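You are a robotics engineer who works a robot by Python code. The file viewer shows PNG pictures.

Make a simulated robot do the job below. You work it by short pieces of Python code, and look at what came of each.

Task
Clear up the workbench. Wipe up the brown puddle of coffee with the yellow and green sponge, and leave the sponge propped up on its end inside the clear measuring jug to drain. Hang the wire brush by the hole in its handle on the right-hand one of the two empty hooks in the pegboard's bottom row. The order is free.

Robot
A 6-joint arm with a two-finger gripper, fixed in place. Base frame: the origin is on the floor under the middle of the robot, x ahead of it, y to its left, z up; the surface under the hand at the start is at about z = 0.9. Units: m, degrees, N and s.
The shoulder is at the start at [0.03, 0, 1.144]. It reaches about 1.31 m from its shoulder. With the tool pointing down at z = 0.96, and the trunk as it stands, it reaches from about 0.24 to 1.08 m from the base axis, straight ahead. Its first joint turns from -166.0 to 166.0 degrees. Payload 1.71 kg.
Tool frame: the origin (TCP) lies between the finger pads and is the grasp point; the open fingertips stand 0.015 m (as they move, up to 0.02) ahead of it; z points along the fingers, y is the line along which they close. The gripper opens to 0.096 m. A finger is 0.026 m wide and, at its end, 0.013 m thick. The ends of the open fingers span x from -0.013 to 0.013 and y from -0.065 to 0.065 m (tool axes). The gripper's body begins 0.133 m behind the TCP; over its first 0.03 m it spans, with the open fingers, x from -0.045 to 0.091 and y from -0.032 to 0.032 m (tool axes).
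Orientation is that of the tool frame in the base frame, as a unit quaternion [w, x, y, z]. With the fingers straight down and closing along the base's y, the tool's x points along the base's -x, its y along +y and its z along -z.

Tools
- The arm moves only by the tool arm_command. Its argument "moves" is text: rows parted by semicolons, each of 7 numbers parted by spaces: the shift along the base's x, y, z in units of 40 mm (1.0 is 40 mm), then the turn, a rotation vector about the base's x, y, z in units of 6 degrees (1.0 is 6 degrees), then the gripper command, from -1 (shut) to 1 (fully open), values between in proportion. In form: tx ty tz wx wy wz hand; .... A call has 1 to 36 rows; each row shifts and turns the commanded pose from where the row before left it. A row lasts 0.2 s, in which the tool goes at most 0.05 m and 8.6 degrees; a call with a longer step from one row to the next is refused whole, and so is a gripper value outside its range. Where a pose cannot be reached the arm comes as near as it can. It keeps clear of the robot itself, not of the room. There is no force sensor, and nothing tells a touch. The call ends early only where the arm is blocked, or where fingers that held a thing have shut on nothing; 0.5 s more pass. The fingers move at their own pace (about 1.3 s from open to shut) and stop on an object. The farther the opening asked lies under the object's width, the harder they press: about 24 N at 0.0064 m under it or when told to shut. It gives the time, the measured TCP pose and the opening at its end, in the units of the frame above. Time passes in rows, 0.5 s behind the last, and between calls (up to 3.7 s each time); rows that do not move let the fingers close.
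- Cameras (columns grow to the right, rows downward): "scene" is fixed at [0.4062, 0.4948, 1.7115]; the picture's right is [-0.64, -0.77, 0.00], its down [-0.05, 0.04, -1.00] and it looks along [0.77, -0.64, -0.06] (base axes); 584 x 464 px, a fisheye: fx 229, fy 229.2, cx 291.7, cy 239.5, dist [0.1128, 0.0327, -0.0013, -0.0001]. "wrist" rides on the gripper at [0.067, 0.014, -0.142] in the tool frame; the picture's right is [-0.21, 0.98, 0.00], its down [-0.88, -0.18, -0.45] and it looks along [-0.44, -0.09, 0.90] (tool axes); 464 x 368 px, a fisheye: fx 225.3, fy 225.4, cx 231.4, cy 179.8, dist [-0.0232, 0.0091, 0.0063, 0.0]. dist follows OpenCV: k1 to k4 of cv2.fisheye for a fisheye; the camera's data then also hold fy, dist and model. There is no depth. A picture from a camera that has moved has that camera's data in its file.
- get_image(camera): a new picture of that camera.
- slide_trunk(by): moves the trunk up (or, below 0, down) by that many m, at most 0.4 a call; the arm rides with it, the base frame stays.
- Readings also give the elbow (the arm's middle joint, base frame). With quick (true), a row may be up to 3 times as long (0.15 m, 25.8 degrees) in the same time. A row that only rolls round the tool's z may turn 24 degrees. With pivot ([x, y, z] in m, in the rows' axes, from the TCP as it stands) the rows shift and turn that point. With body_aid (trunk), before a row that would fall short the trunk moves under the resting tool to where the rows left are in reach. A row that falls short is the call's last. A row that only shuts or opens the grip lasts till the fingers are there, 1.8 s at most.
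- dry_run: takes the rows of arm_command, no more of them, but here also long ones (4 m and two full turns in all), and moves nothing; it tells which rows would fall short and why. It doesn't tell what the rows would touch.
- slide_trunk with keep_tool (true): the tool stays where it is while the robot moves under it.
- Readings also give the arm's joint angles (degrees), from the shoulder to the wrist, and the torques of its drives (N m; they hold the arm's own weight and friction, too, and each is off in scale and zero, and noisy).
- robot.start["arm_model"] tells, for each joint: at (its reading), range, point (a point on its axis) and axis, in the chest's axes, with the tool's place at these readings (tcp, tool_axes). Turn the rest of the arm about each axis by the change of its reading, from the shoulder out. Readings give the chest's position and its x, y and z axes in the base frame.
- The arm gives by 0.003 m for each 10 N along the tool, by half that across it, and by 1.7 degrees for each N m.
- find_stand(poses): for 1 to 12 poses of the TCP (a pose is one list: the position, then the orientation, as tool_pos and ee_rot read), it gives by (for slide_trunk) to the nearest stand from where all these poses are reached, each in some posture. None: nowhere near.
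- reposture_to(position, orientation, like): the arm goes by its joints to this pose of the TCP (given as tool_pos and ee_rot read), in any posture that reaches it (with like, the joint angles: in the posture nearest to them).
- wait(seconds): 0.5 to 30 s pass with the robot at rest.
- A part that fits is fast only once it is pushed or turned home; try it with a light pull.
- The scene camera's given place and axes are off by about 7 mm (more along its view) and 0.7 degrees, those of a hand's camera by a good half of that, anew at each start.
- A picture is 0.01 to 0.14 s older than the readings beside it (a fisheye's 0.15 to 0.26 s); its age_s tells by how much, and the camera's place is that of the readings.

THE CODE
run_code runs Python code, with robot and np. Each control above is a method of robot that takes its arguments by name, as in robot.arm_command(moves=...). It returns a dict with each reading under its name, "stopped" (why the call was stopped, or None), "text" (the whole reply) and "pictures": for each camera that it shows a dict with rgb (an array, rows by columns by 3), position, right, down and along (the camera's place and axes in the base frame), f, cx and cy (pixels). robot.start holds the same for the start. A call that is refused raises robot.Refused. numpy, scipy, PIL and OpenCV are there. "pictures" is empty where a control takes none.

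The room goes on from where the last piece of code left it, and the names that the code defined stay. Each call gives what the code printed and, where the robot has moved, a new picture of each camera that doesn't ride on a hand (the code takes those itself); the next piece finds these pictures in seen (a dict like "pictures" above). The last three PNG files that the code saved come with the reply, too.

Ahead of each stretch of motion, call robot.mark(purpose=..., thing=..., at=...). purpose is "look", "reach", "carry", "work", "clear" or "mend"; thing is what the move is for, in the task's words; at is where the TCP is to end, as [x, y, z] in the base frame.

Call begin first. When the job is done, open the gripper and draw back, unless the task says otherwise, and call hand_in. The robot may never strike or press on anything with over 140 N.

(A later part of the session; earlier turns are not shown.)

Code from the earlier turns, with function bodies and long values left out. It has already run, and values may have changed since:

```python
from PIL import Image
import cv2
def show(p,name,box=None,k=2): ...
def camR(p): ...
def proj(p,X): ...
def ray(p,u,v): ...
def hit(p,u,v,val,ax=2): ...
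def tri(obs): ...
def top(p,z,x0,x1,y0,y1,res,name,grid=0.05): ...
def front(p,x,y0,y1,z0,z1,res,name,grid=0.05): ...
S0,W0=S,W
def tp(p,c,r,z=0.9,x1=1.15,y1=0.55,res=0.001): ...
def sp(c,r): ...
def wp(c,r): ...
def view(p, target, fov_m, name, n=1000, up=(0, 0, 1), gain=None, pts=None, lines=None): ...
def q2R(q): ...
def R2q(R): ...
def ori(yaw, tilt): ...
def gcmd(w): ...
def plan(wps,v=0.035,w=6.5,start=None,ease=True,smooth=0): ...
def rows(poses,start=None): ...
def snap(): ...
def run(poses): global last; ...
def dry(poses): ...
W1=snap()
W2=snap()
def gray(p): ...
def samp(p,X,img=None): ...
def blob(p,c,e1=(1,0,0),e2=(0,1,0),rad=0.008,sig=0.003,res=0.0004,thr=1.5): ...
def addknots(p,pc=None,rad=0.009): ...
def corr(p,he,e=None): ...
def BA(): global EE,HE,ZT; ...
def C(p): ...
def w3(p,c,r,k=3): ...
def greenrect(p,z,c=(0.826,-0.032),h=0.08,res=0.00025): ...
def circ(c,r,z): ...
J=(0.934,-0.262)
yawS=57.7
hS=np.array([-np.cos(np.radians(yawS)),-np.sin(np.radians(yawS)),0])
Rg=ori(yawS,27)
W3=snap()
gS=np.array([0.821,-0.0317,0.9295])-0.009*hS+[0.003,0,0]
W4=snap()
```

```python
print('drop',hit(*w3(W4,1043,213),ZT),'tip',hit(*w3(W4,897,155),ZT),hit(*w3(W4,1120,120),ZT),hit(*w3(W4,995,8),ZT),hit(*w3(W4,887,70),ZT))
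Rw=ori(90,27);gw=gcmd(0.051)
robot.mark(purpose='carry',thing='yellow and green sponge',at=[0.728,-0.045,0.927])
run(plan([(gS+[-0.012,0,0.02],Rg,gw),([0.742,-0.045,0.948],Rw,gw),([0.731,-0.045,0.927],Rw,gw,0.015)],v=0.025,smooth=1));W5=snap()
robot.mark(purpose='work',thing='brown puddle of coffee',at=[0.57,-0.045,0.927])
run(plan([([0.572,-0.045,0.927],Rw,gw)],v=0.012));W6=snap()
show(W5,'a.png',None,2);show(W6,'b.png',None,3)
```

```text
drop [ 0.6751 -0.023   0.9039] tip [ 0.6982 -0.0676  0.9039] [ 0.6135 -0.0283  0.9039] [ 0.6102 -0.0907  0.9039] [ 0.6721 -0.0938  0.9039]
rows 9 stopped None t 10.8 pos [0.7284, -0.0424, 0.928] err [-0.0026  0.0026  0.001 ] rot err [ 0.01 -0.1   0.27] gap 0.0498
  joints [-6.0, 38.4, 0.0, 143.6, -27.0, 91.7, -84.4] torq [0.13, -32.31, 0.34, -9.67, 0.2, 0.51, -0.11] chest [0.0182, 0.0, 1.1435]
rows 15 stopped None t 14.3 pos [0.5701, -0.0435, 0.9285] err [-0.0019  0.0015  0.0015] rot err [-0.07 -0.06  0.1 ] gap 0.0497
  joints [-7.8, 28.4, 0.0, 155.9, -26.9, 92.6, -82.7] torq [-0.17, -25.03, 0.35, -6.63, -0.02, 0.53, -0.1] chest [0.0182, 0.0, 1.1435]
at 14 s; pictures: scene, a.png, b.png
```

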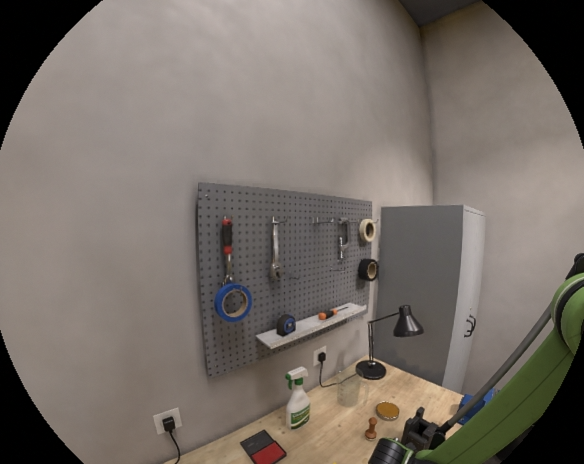

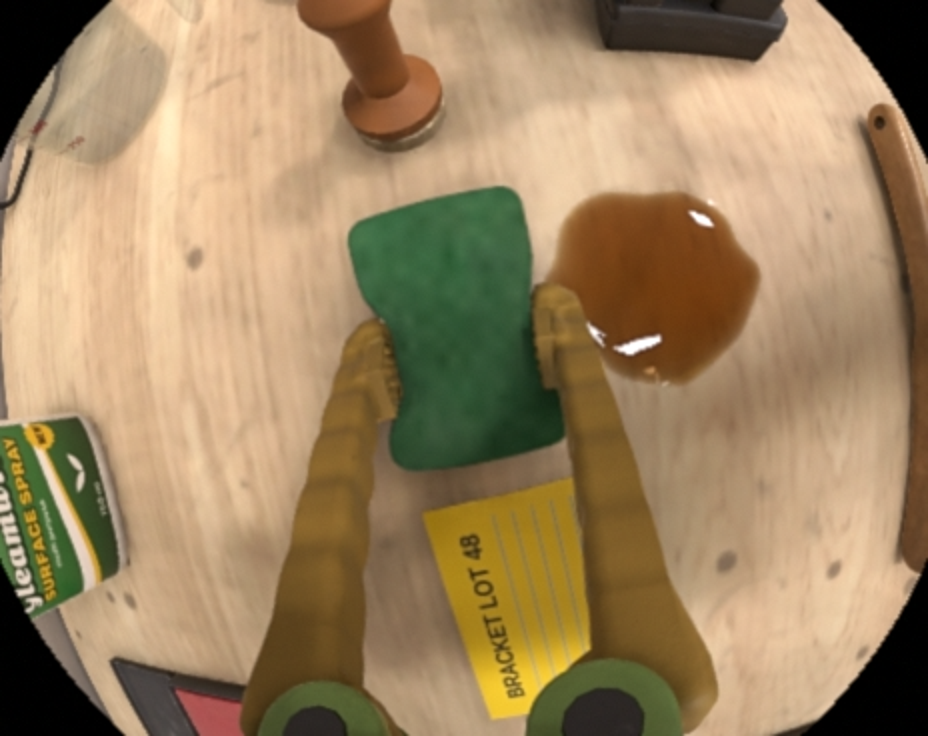

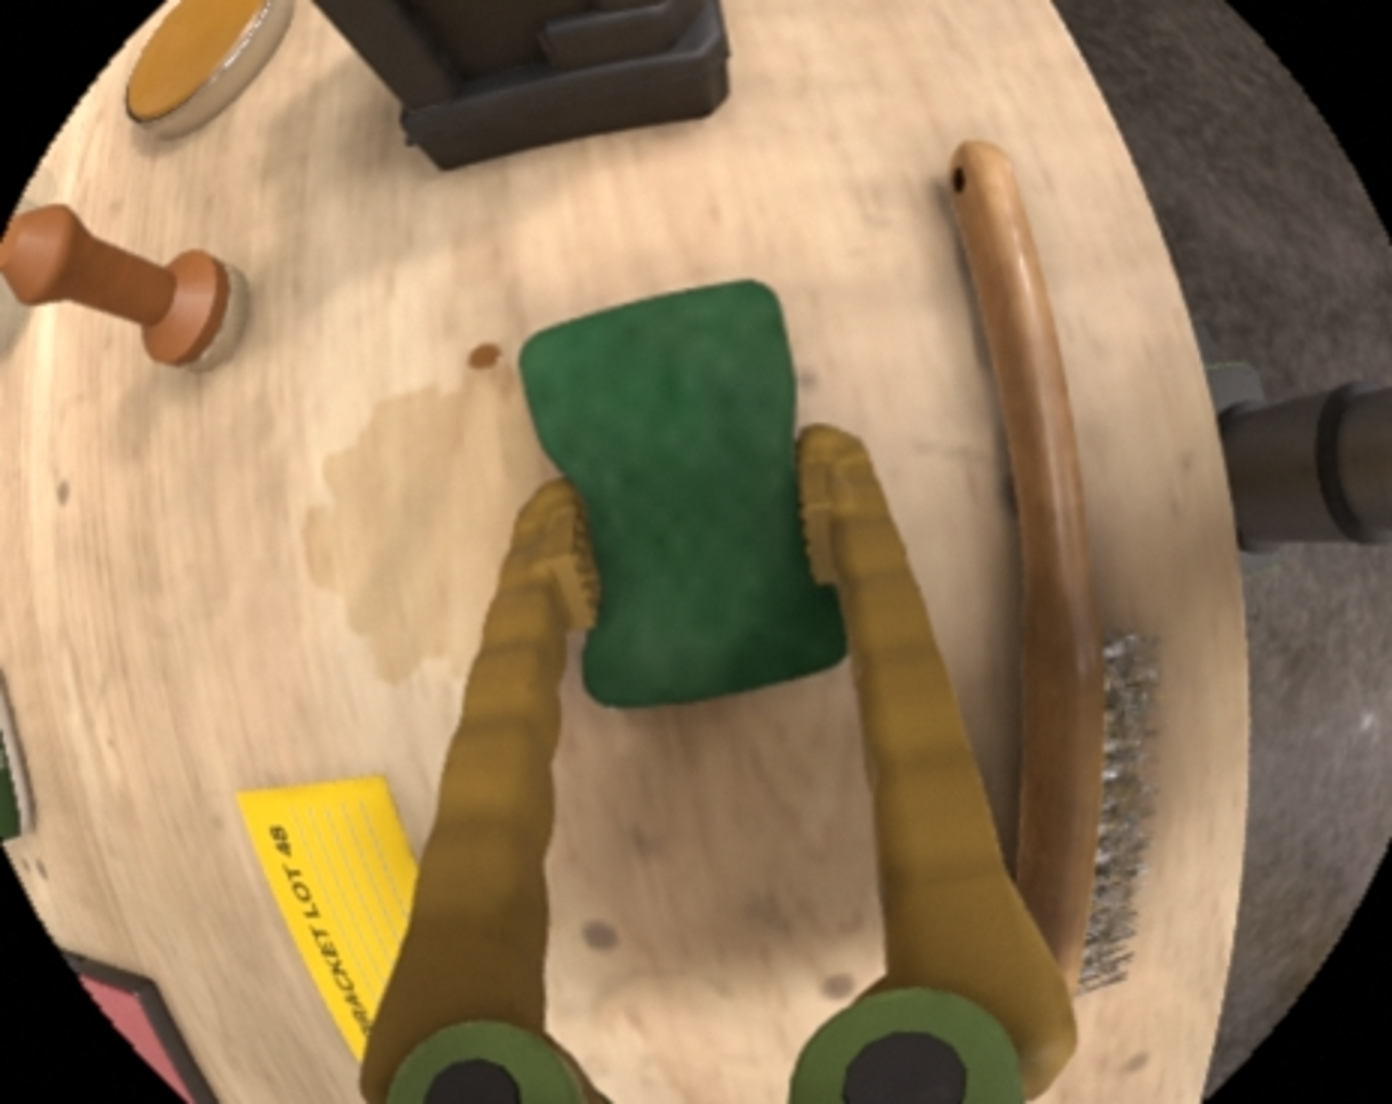

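```python
print('drop',hit(*w3(W6,484,356),ZT),hit(*w3(W6,390,682),ZT),hit(*w3(W6,305,540),ZT))
robot.mark(purpose='work',thing='brown puddle of coffee',at=[0.725,-0.045,0.926])
run(plan([([0.568,-0.062,0.926],Rw,gw),([0.69,-0.062,0.926],Rw,gw),([0.727,-0.045,0.926],Rw,gw)],v=0.012,smooth=1));W7=snap()
show(W7,'b.png',None,3)
top(C(W7),ZT,0.48,0.80,-0.2,0.08,0.0003,'t.png')
```

```text
drop [ 0.6235 -0.1067  0.9039] [ 0.674  -0.0149  0.9039] [ 0.6983 -0.0648  0.9039]
rows 17 stopped None t 18.0 pos [0.7227, -0.0429, 0.9284] err [-0.0043  0.0021  0.0024] rot err [0.09 0.1  0.06] gap 0.0497
  joints [-6.1, 38.1, 0.0, 144.0, -27.0, 92.1, -84.3] torq [-0.37, -31.85, 0.31, -10.65, 0.16, -0.64, -0.08] chest [0.018, 0.0, 1.1435]
at 18 s; pictures: scene, b.png, t.png
```

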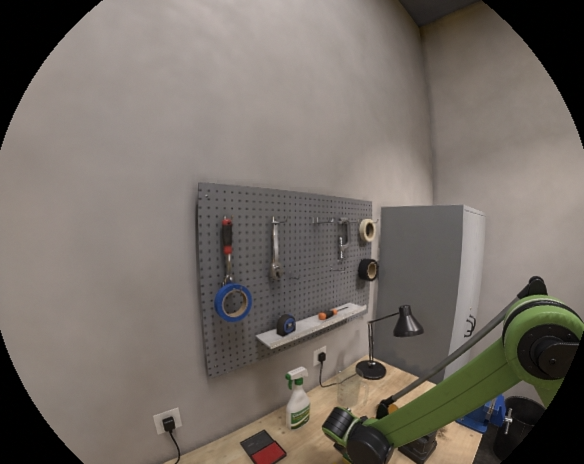

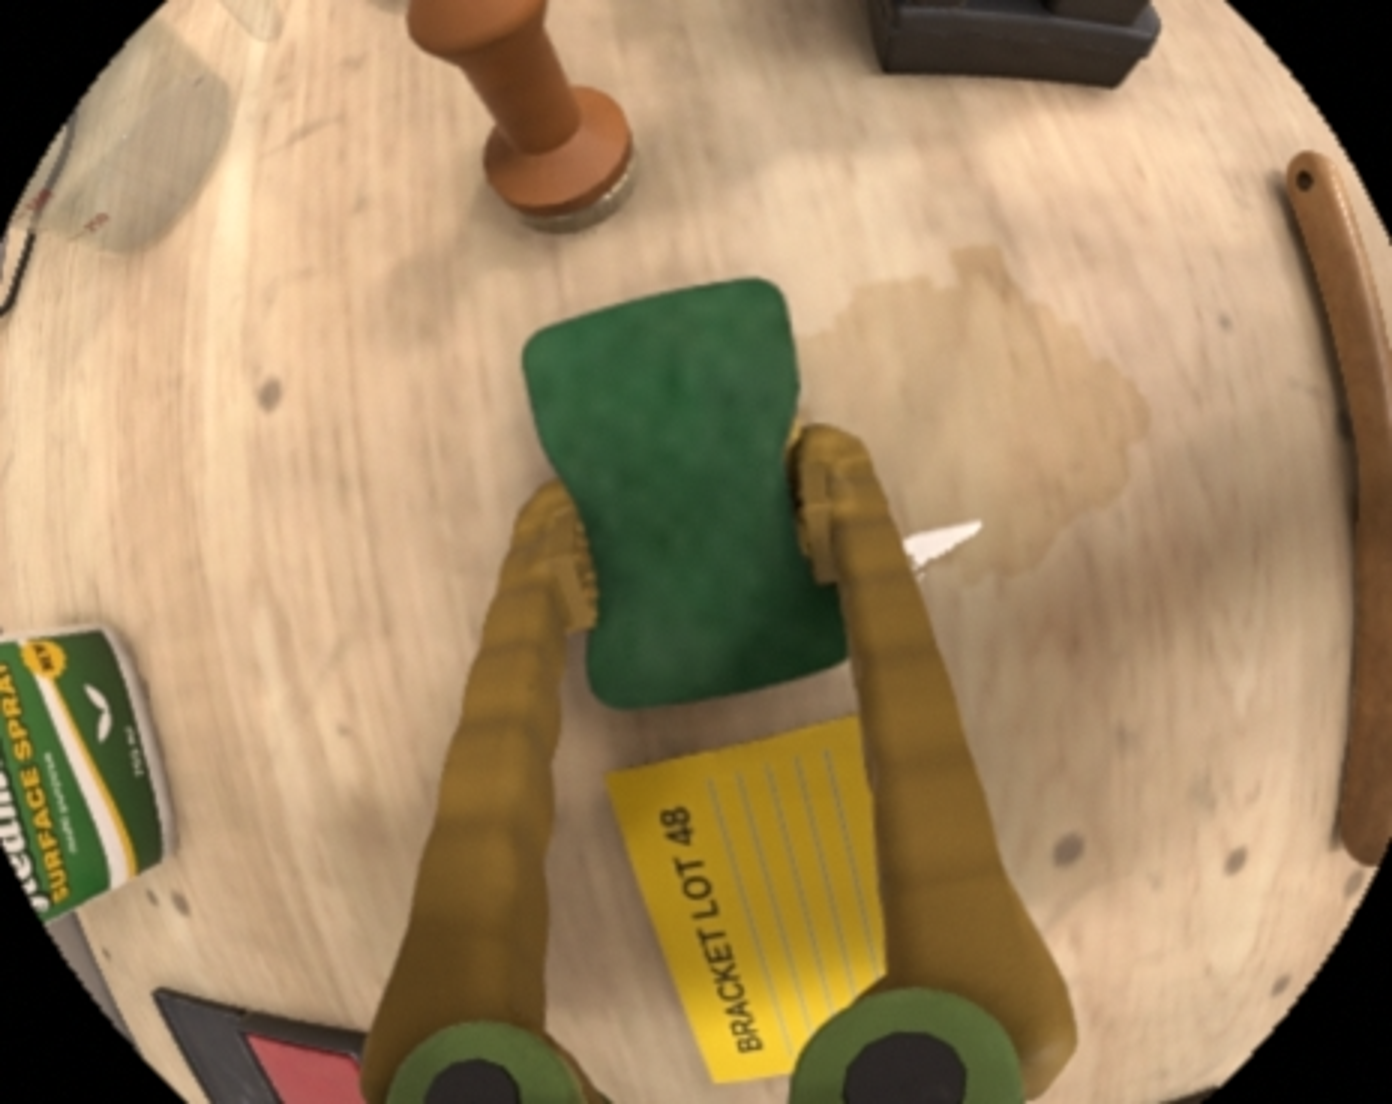

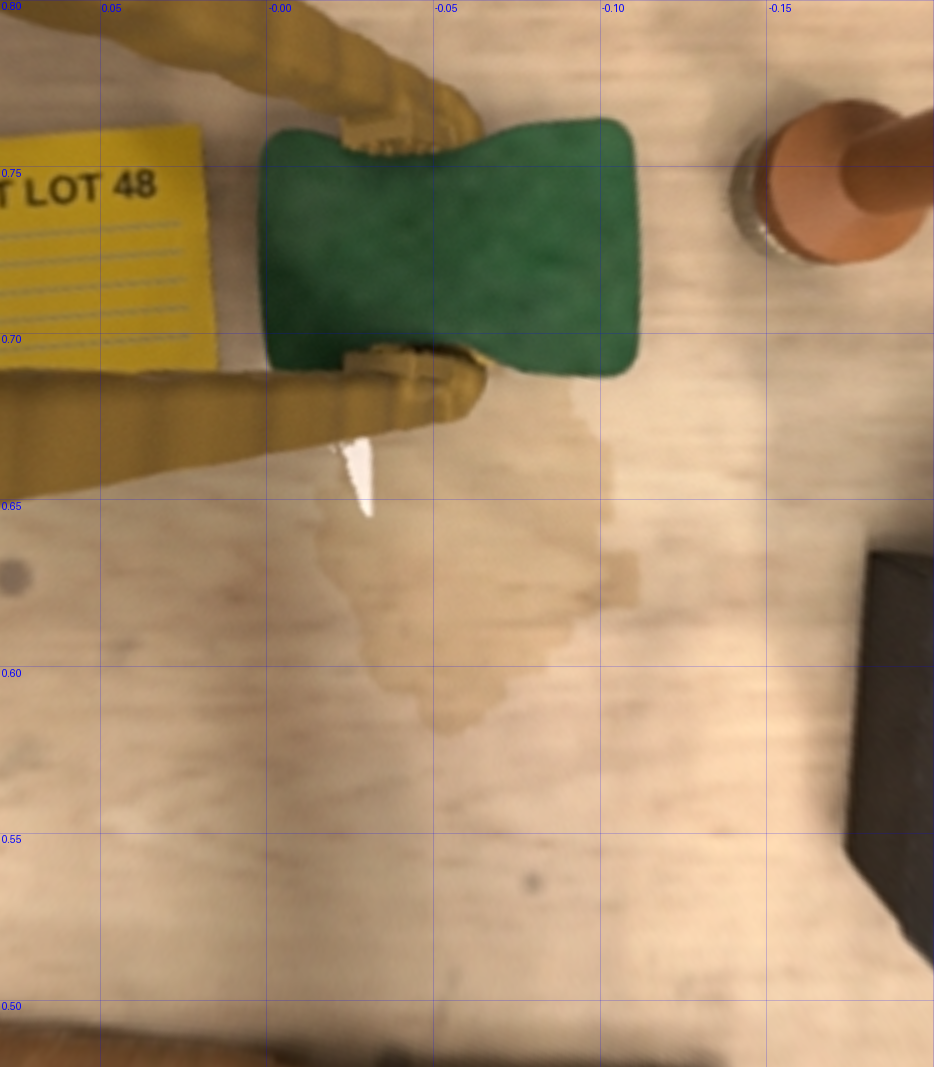

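```python
robot.mark(purpose='work',thing='brown puddle of coffee',at=[0.565,-0.05,0.926])
run(plan([([0.70,-0.05,0.9255],Rw,gw),([0.567,-0.052,0.9255],Rw,gw)],v=0.012,smooth=1));W8=snap()
show(W8,'b.png',None,3)
ims=[]
for p in (W5,W6,W7,W8):
    a=top(C(p),ZT,0.54,0.74,-0.14,0.02,0.0005,None,0).astype(np.float32)
    r=cv2.GaussianBlur(a[...,2],(0,0),2)/cv2.GaussianBlur(a[...,0],(0,0),2)
    f=lambda x0,x1,y0,y1:r[int((0.74-x1)/0.0005):int((0.74-x0)/0.0005),int((0.02-y1)/0.0005):int((0.02-y0)/0.0005)].mean()
    print(f(0.635,0.665,-0.09,-0.05),f(0.635,0.665,-0.135,-0.118))
    ims.append(np.clip((r-0.5)/0.3*255,0,255))
Image.fromarray(np.hstack(ims).astype(np.uint8)).save('t.png')
```

```text
rows 15 stopped None t 21.4 pos [0.5636, -0.0503, 0.9281] err [-0.0034  0.0017  0.0026] rot err [-0.07 -0.06  0.1 ] gap 0.0497
  joints [-7.1, 28.2, 0.0, 156.6, -26.9, 92.2, -83.4] torq [0.22, -24.77, 0.28, -6.39, 0.06, 0.71, -0.12] chest [0.0181, 0.0, 1.1435]
0.18339905 0.7111497
0.6273879 0.7020659
0.64636356 0.7086486
0.65260434 0.7033268
at 21 s; pictures: scene, b.png, t.png
```

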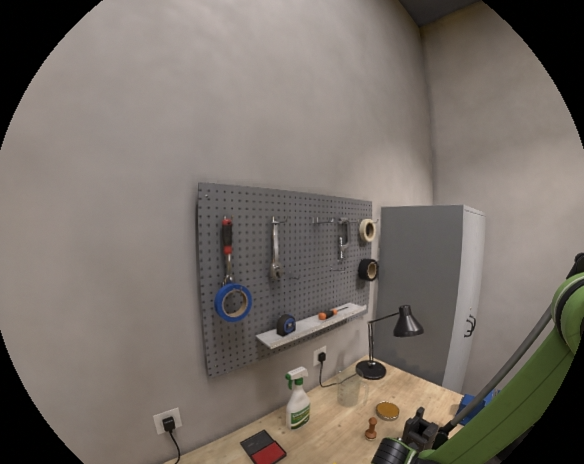

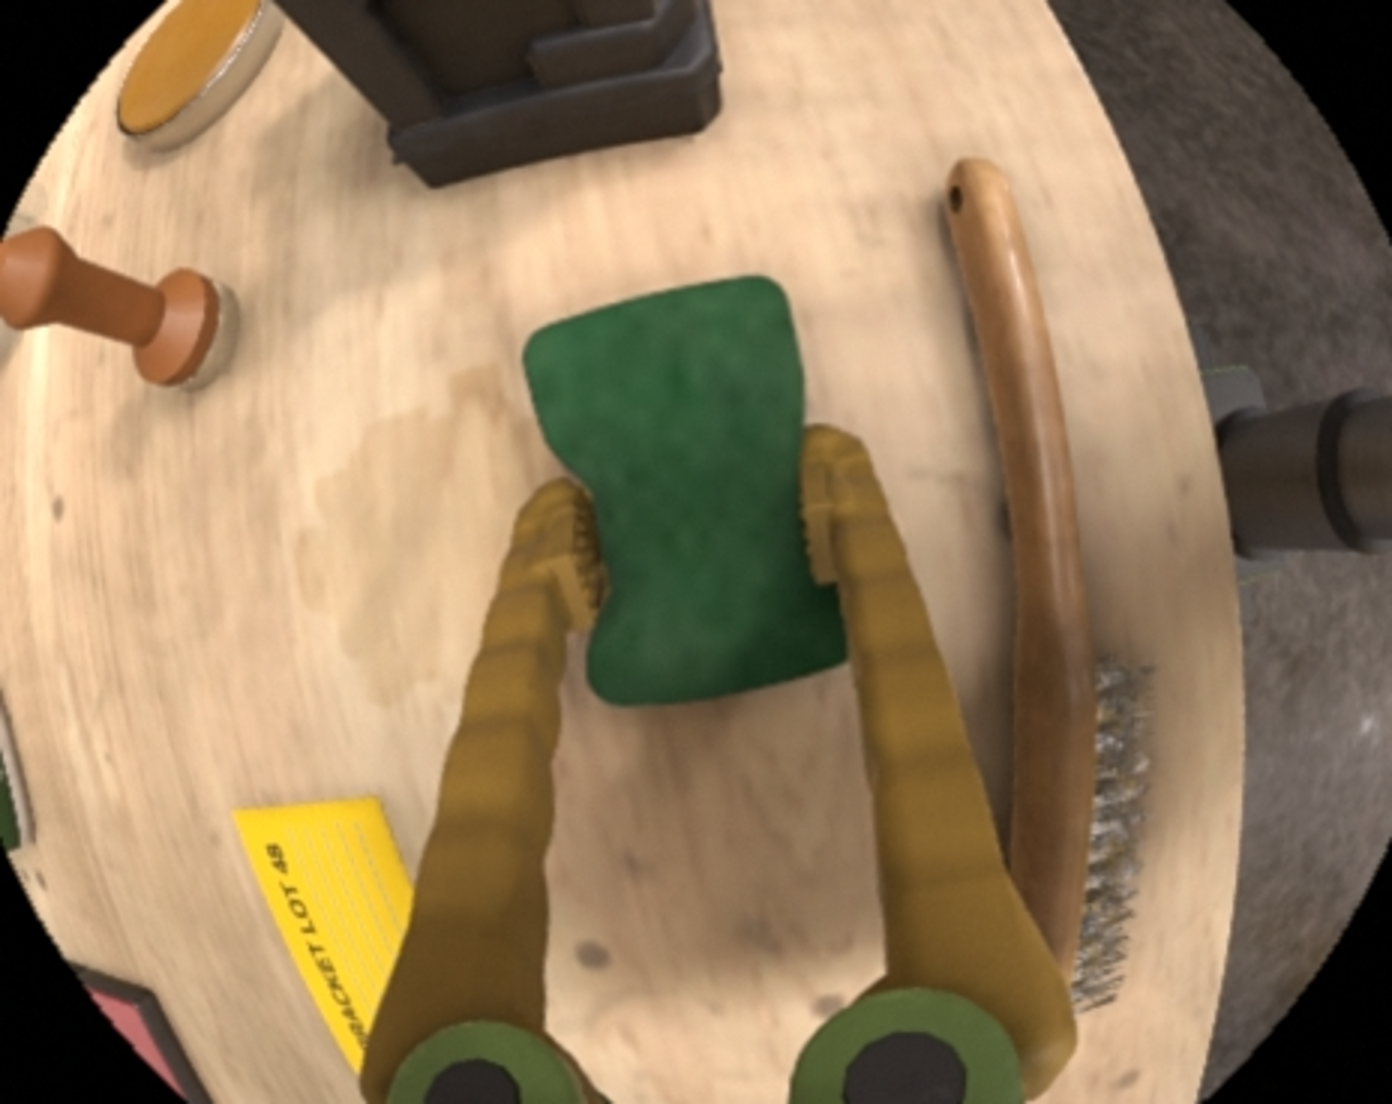

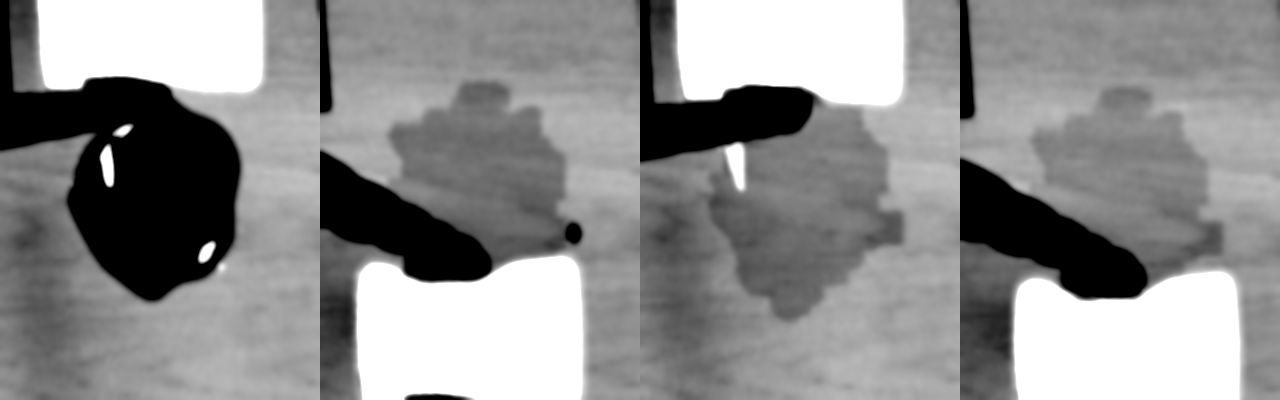

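```python
last=robot.wait(seconds=3);print(last['clock']);W9=snap()
def film(ps):
    ims=[]
    for p in ps:
        a=top(C(p),ZT,0.54,0.74,-0.14,0.02,0.0005,None,0).astype(np.float32)
        r=cv2.GaussianBlur(a[...,2],(0,0),2)/(cv2.GaussianBlur(a[...,0],(0,0),2)+1e-3)
        f=lambda x0,x1,y0,y1:r[int((0.74-x1)/0.0005):int((0.74-x0)/0.0005),int((0.02-y1)/0.0005):int((0.02-y0)/0.0005)].mean()
        print(np.log(f(0.635,0.665,-0.135,-0.118)/f(0.635,0.665,-0.09,-0.05)))
        ims.append(np.clip((r-0.5)/0.3*255,0,255))
    Image.fromarray(np.hstack(ims).astype(np.uint8)).save('t.png')
film([W6,W7,W8,W9])
```

```text
24.4
0.11246277
0.0919984
0.07485118
0.05691784
at 24 s; pictures: scene, t.png
```

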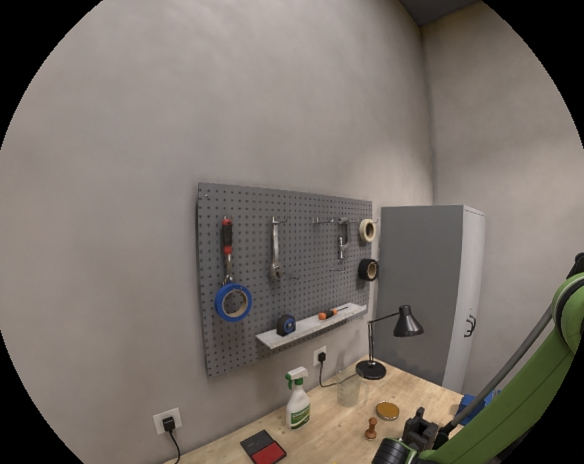

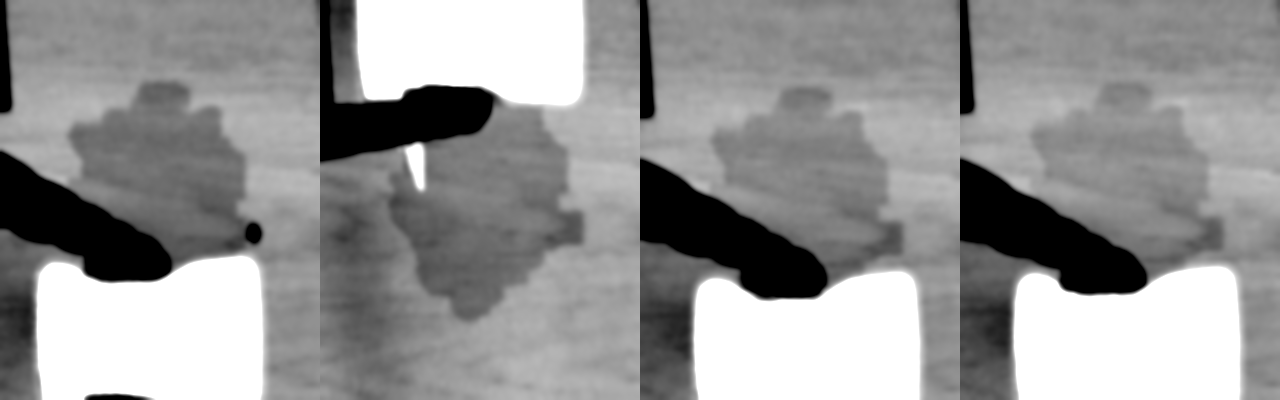

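```python
print(greenrect(W9,0.931,c=(0.565,-0.06)),W9['tp'])
Rs=ori(90,-63)
robot.mark(purpose='carry',thing='yellow and green sponge',at=[0.60,0.125,0.96])
pl=plan([([0.572,-0.03,0.965],ori(90,18),gw),([0.59,0.07,0.995],ori(90,-22),gw),([0.603,0.12,0.985],ori(90,-55),gw),([0.603,0.123,0.972],Rs,gw)],v=0.03,w=7.5,smooth=1)
dry(pl);run(pl);W10=snap();show(W10,'a.png',None,3)
front(C(W10),0.603,0.0,0.25,0.88,1.05,0.0003,None)
```

```text
[ 0.5656 -0.0605  0.0658  0.0975 89.6218] [ 0.5636 -0.0503  0.9281]
every row is in reach
rows 14 stopped None t 27.8 pos [0.6001, 0.1236, 0.9731] err [-0.0029  0.0006  0.0011] rot err [-0.11 -0.04  0.07] gap 0.0497
  joints [10.3, 38.8, 0.0, 161.2, 62.6, 98.8, -95.5] torq [0.17, -28.85, 0.37, -6.42, 1.22, 0.1, -0.11] chest [0.0181, 0.0, 1.1435]
at 28 s; pictures: scene, a.png
```

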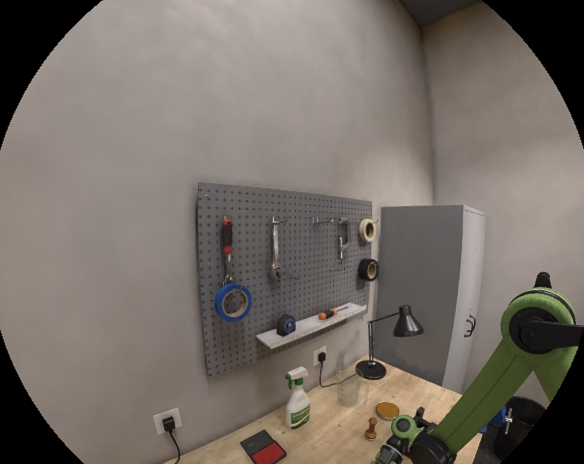

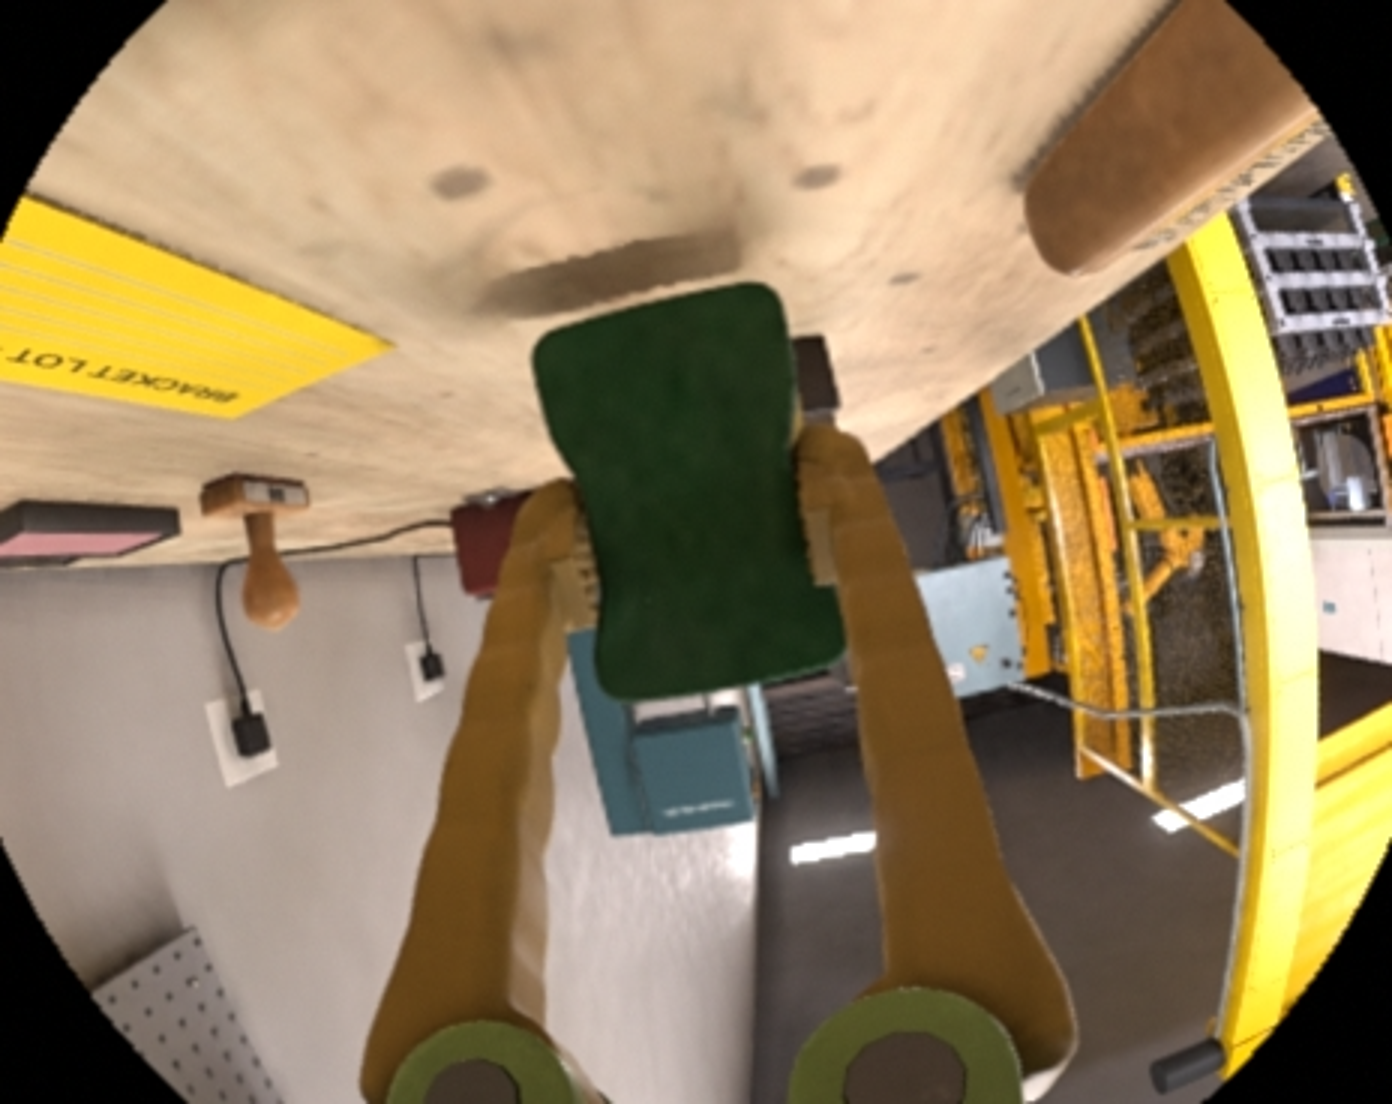

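```python
addknots(W10,C(W10),rad=0.012)
for p in (W5,W7,W9): addknots(p,C(p),rad=0.006)
s=BA()
for y in (0.122,0.126):
    print([hit(*w3(W10,*c),y,1) for c in [(650,299),(533,360),(783,310),(594,660),(845,640),(725,686)]])
print(C(W10)['position'])
```

```text
0 [0.0059 0.0008] 24.4 | 2 [ 0.0081 -0.0026] 21.6 | 
0 [0.0008 0.0048] 20.1 | 1 [-0.0001  0.0048] 27.4 | 6 [0.0011 0.0018] 23.3 | 7 [0.0001 0.0024] 25.6 | 10 [0.0012 0.0014] 13.8 | 11 [0.0009 0.003 ] 8.6 | 
7 [0.0044 0.0019] 25.8 | 11 [0.0025 0.0022] 8.7 | 
7 [0.0033 0.0023] 25.2 | 
cost 18.07230976973172 183 HE [ 0.0018 -0.0001  0.0033  0.0016 -0.0009 -0.0093] sd [0.0012 0.0008 0.0007 0.0017 0.0014 0.0032 0.0007] zt 0.9004595537653854
[[-0.0001  0.0002  0.0003  0.0001 -0.002   0.001 ]
 [-0.0002  0.0002 -0.0011 -0.0013  0.0003  0.0012]
 [ 0.0004 -0.0007 -0.0002  0.0005  0.0004 -0.0018]
 [ 0.0007  0.0002  0.0009  0.0002 -0.0006  0.0008]
 [ 0.0002  0.0001 -0.001   0.0006  0.001  -0.0006]
 [-0.0009  0.0002  0.      0.0015  0.0002 -0.0023]
 [ 0.0006 -0.0002  0.0011 -0.0012  0.0017  0.0012]
 [-0.001  -0.0003 -0.0002 -0.0008 -0.0018 -0.0016]
 [ 0.0001  0.0003  0.0001  0.0005  0.0005  0.0008]]
[array([0.5972, 0.122 , 0.9175]), array([0.6279, 0.122 , 0.9254]), array([0.5671, 0.122 , 0.9272]), array([0.6266, 0.122 , 0.9985]), array([0.569 , 0.122 , 1.0047]), array([0.5977, 0.122 , 1.0098])]
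[array([0.5975, 0.126 , 0.9159]), array([0.6291, 0.126 , 0.924 ]), array([0.5667, 0.126 , 0.9259]), array([0.6277, 0.126 , 0.999 ]), array([0.5686, 0.126 , 1.0054]), array([0.5981, 0.126 , 1.0106])]
[ 0.5842 -0.0295  0.9785]
at 28 s; pictures: none, as the robot has not moved
```

```python
pS=np.array([0.603,0.123,0.9562])
run(plan([(pS,Rs,gw)],v=0.008)+[[pS,Rs,gw],[pS,Rs,gcmd(0.086)]]);W11=snap();show(W11,'a.png',None,2)
```

```text
rows 5 stopped None t 29.4 pos [0.5991, 0.1236, 0.9584] err [-0.0039  0.0006  0.0022] rot err [0.07 0.14 0.08] gap 0.0855
  joints [10.3, 40.8, 0.0, 162.8, 62.6, 98.9, -95.5] torq [0.47, -29.59, 0.29, -6.12, 1.22, 0.08, -0.1] chest [0.0181, 0.0, 1.1434]
at 29 s; pictures: scene, a.png
```

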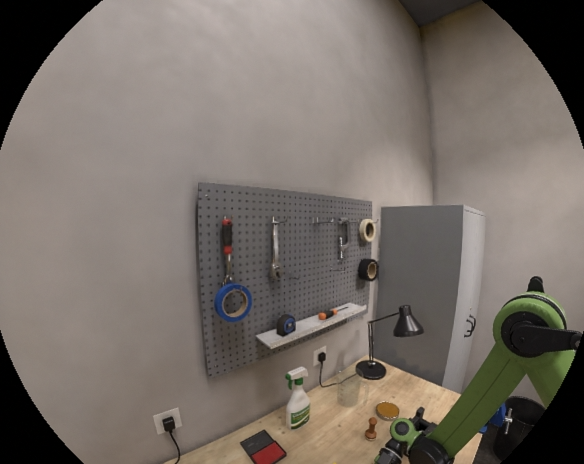

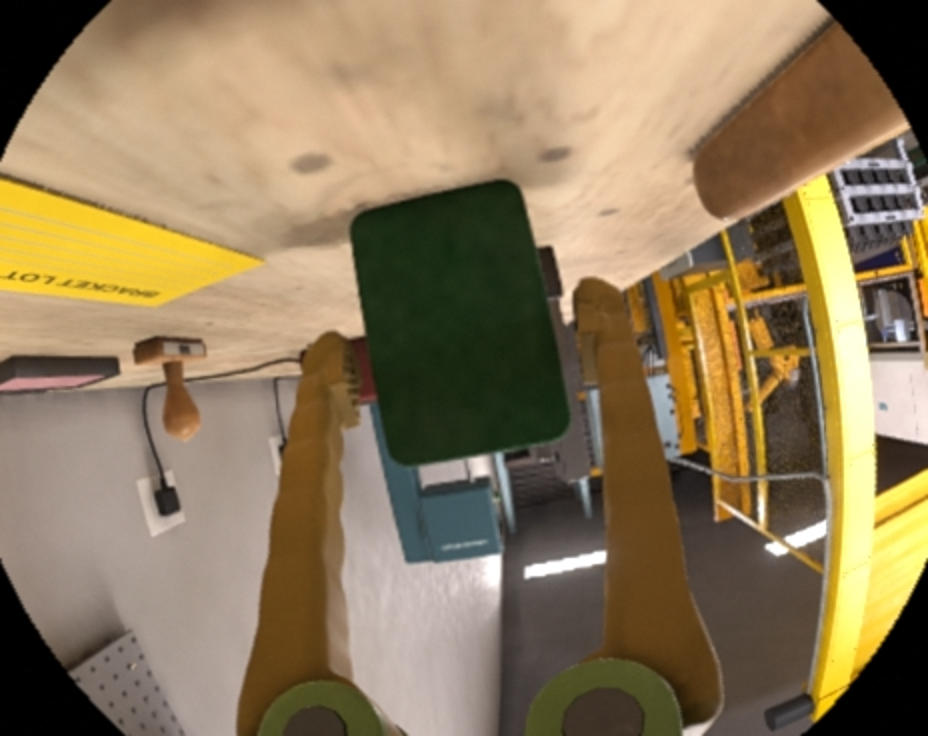

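```python
def plane_hit(pa,pb,pc):
    n=np.cross(ray(*pa),ray(*pb));o=pa[0]['position'];d=ray(*pc);o2=pc[0]['position'];return o2+d*((o-o2)@n)/(d@n)
print('shelf',plane_hit(w3(W0,505,830),w3(W0,920,771),w3(W1,177,908)),plane_hit(w3(W0,505,830),w3(W0,920,771),w3(W1,700,1039)))
Rj=ori(0,-15);go=gcmd(0.058)
robot.mark(purpose='reach',thing='yellow and green sponge',at=[0.602,0.141,0.976])
pl=plan([([0.603,0.105,0.985],Rs,None,0.025),([0.603,0.105,1.025],ori(78,-52),None),([0.603,0.125,1.04],ori(35,-30),gcmd(0.07)),([0.604,0.139,1.028],Rj,go)],v=0.03,w=7.5,smooth=1)
dry(pl);run(pl);W12=snap();show(W12,'a.png',None,3)
top(C(W12),0.9955,0.52,0.68,0.06,0.22,0.0002,'t.png',0.01)
```

```text
shelf [ 0.97   -0.4117  1.3049] [ 0.982  -0.0328  1.2967]
every row is in reach
rows 17 stopped None t 33.3 pos [0.6021, 0.1406, 1.0296] err [-0.0019  0.0016  0.0016] rot err [-0.23  0.18 -0.03] gap 0.059
  joints [-16.2, 12.5, 0.0, 139.6, -4.8, 74.9, 16.7] torq [0.48, -20.8, 0.35, -12.5, 0.07, -0.22, -0.11] chest [0.0181, 0.0, 1.1434]
at 33 s; pictures: scene, a.png, t.png
```

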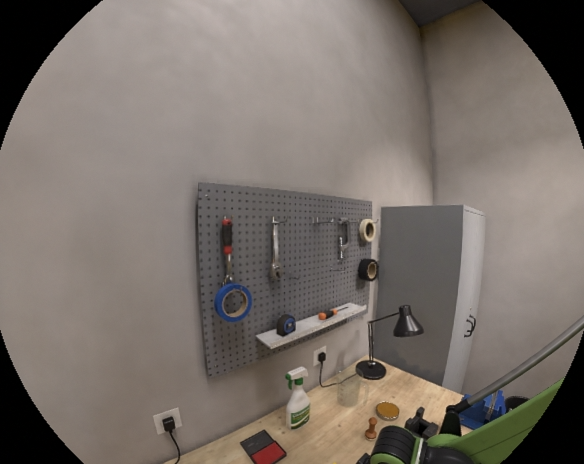

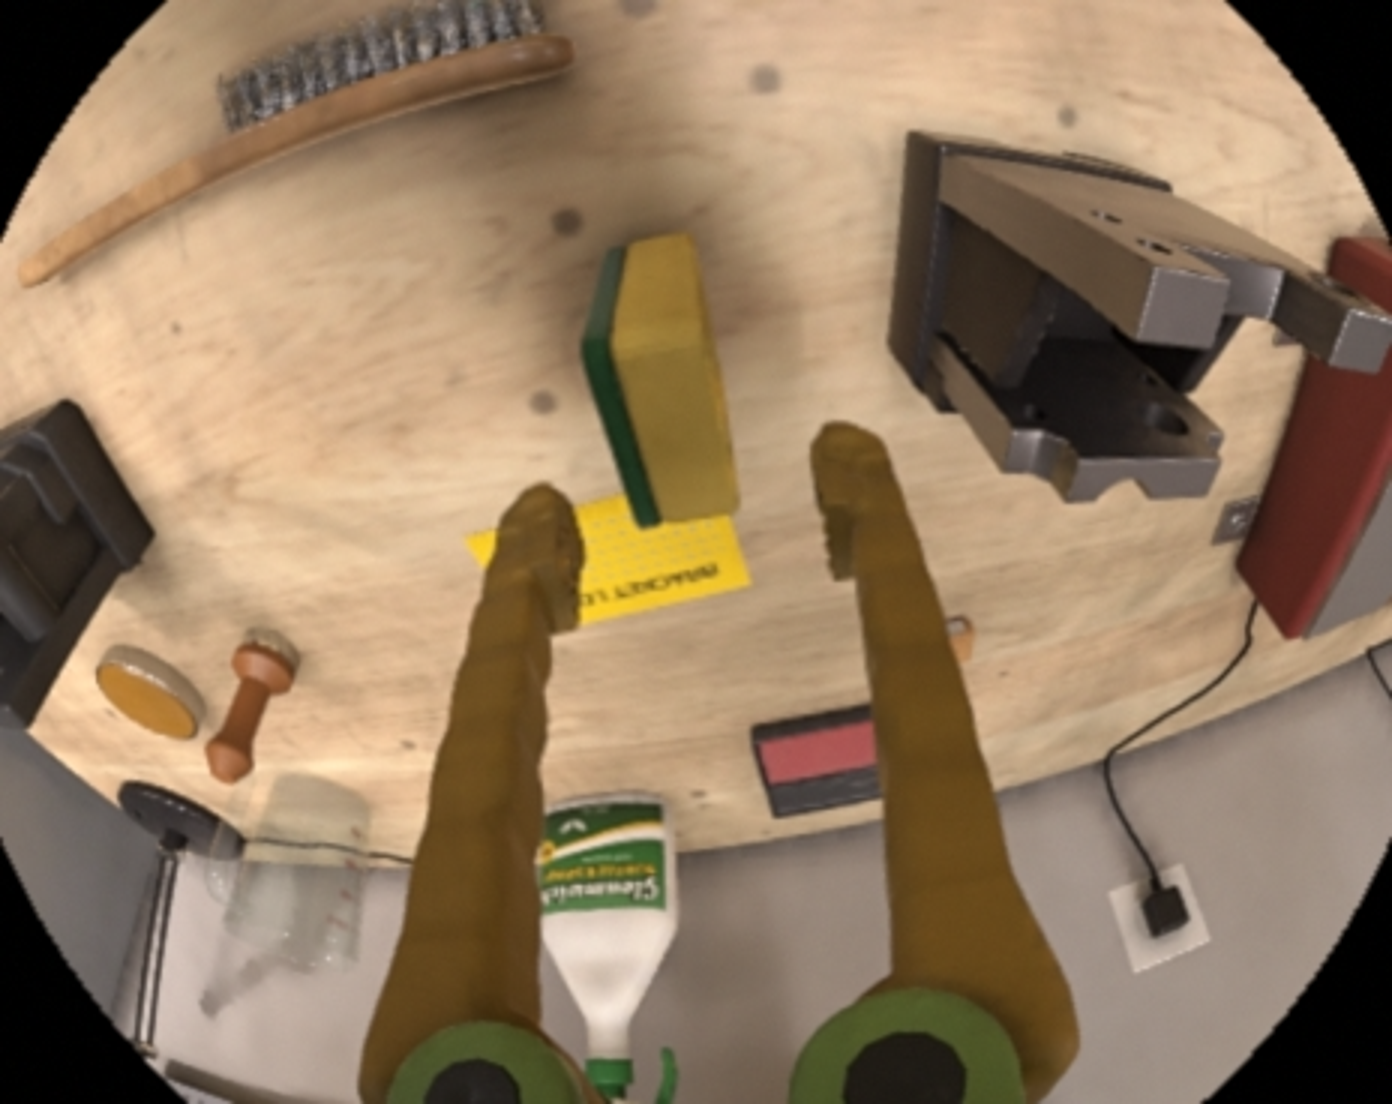

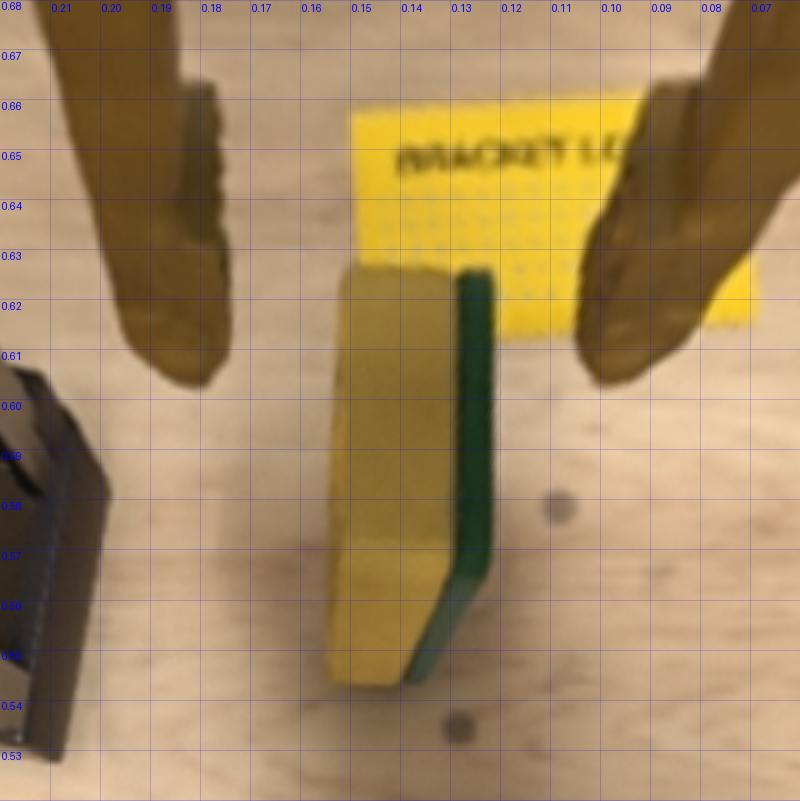

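```python
addknots(W12,C(W12),rad=0.006);s=BA()
g2=gcmd(0.0225);pG=np.array([0.603,0.1355,0.976])
run(plan([(pG,Rj,gcmd(0.05))],v=0.02)+[[pG,Rj,g2]]);W13=snap();show(W13,'a.png',None,2)
robot.mark(purpose='carry',thing='yellow and green sponge',at=[0.938,-0.261,0.982])
pl=plan([(pG+[0.003,-0.004,0.04],Rj,g2,0.02),([0.68,0.04,1.11],Rj,g2),([0.80,-0.10,1.14],Rj,g2),([0.895,-0.215,1.14],Rj,g2)],v=0.035,smooth=2)
dry(pl);run(pl);W14=snap();show(W14,'b.png',None,3)
J=(0.936,-0.262)
view(C(W14),[0.93,-0.27,0.98],0.28,'c.png',up=(1,0,0),gain=2,pts=np.r_[circ(J,0.047,0.901),circ(J,0.057,1.044)])
```

```text
6 [-0.0017 -0.0011] 17.8 | 7 [-0.0013  0.0022] 20.4 | 
cost 18.970994983921074 193 HE [ 0.0016 -0.0001  0.0033  0.0019 -0.0011 -0.0096] sd [0.001  0.0008 0.0007 0.0017 0.0014 0.0027 0.0007] zt 0.9004301893388489
[[-0.0001  0.0002  0.0002 -0.0001 -0.0019  0.001 ]
 [-0.0001  0.0002 -0.0011 -0.0014  0.0004  0.0011]
 [ 0.0004 -0.0007 -0.0003  0.0003  0.0005 -0.0018]
 [ 0.0007  0.0002  0.0008  0.0001 -0.0006  0.0009]
 [ 0.0002  0.0001 -0.001   0.0007  0.001  -0.0005]
 [-0.0009  0.0003 -0.      0.0014  0.0002 -0.0021]
 [ 0.0006 -0.0002  0.001  -0.0015  0.0017  0.0013]
 [-0.001  -0.0004 -0.0003 -0.0008 -0.0018 -0.0015]
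 [ 0.0001  0.0003  0.0001  0.0005  0.0005  0.0007]
 [-0.0001  0.0001  0.0003  0.0011 -0.0003 -0.0003]]
rows 5 stopped None t 35.8 pos [0.5997, 0.1356, 0.9767] err [-0.0033  0.0001  0.0007] rot err [-0.13  0.18  0.1 ] gap 0.0239
  joints [-15.7, 18.4, 0.0, 147.5, -4.5, 74.9, 16.3] torq [0.35, -21.99, 0.32, -10.55, -0.02, -0.27, -0.08] chest [0.018, 0.0, 1.1434]
every row is in reach
rows 17 stopped None t 39.7 pos [0.892, -0.2139, 1.1405] err [-0.003   0.0011  0.0005] rot err [-0.01  0.3   0.11] gap 0.0239
  joints [15.4, 33.3, 0.0, 111.0, 4.2, 75.0, -16.0] torq [0.38, -36.36, 0.34, -17.1, 0.13, -0.34, -0.07] chest [0.018, 0.0001, 1.1435]
at 40 s; pictures: scene, a.png, b.png, c.png
```

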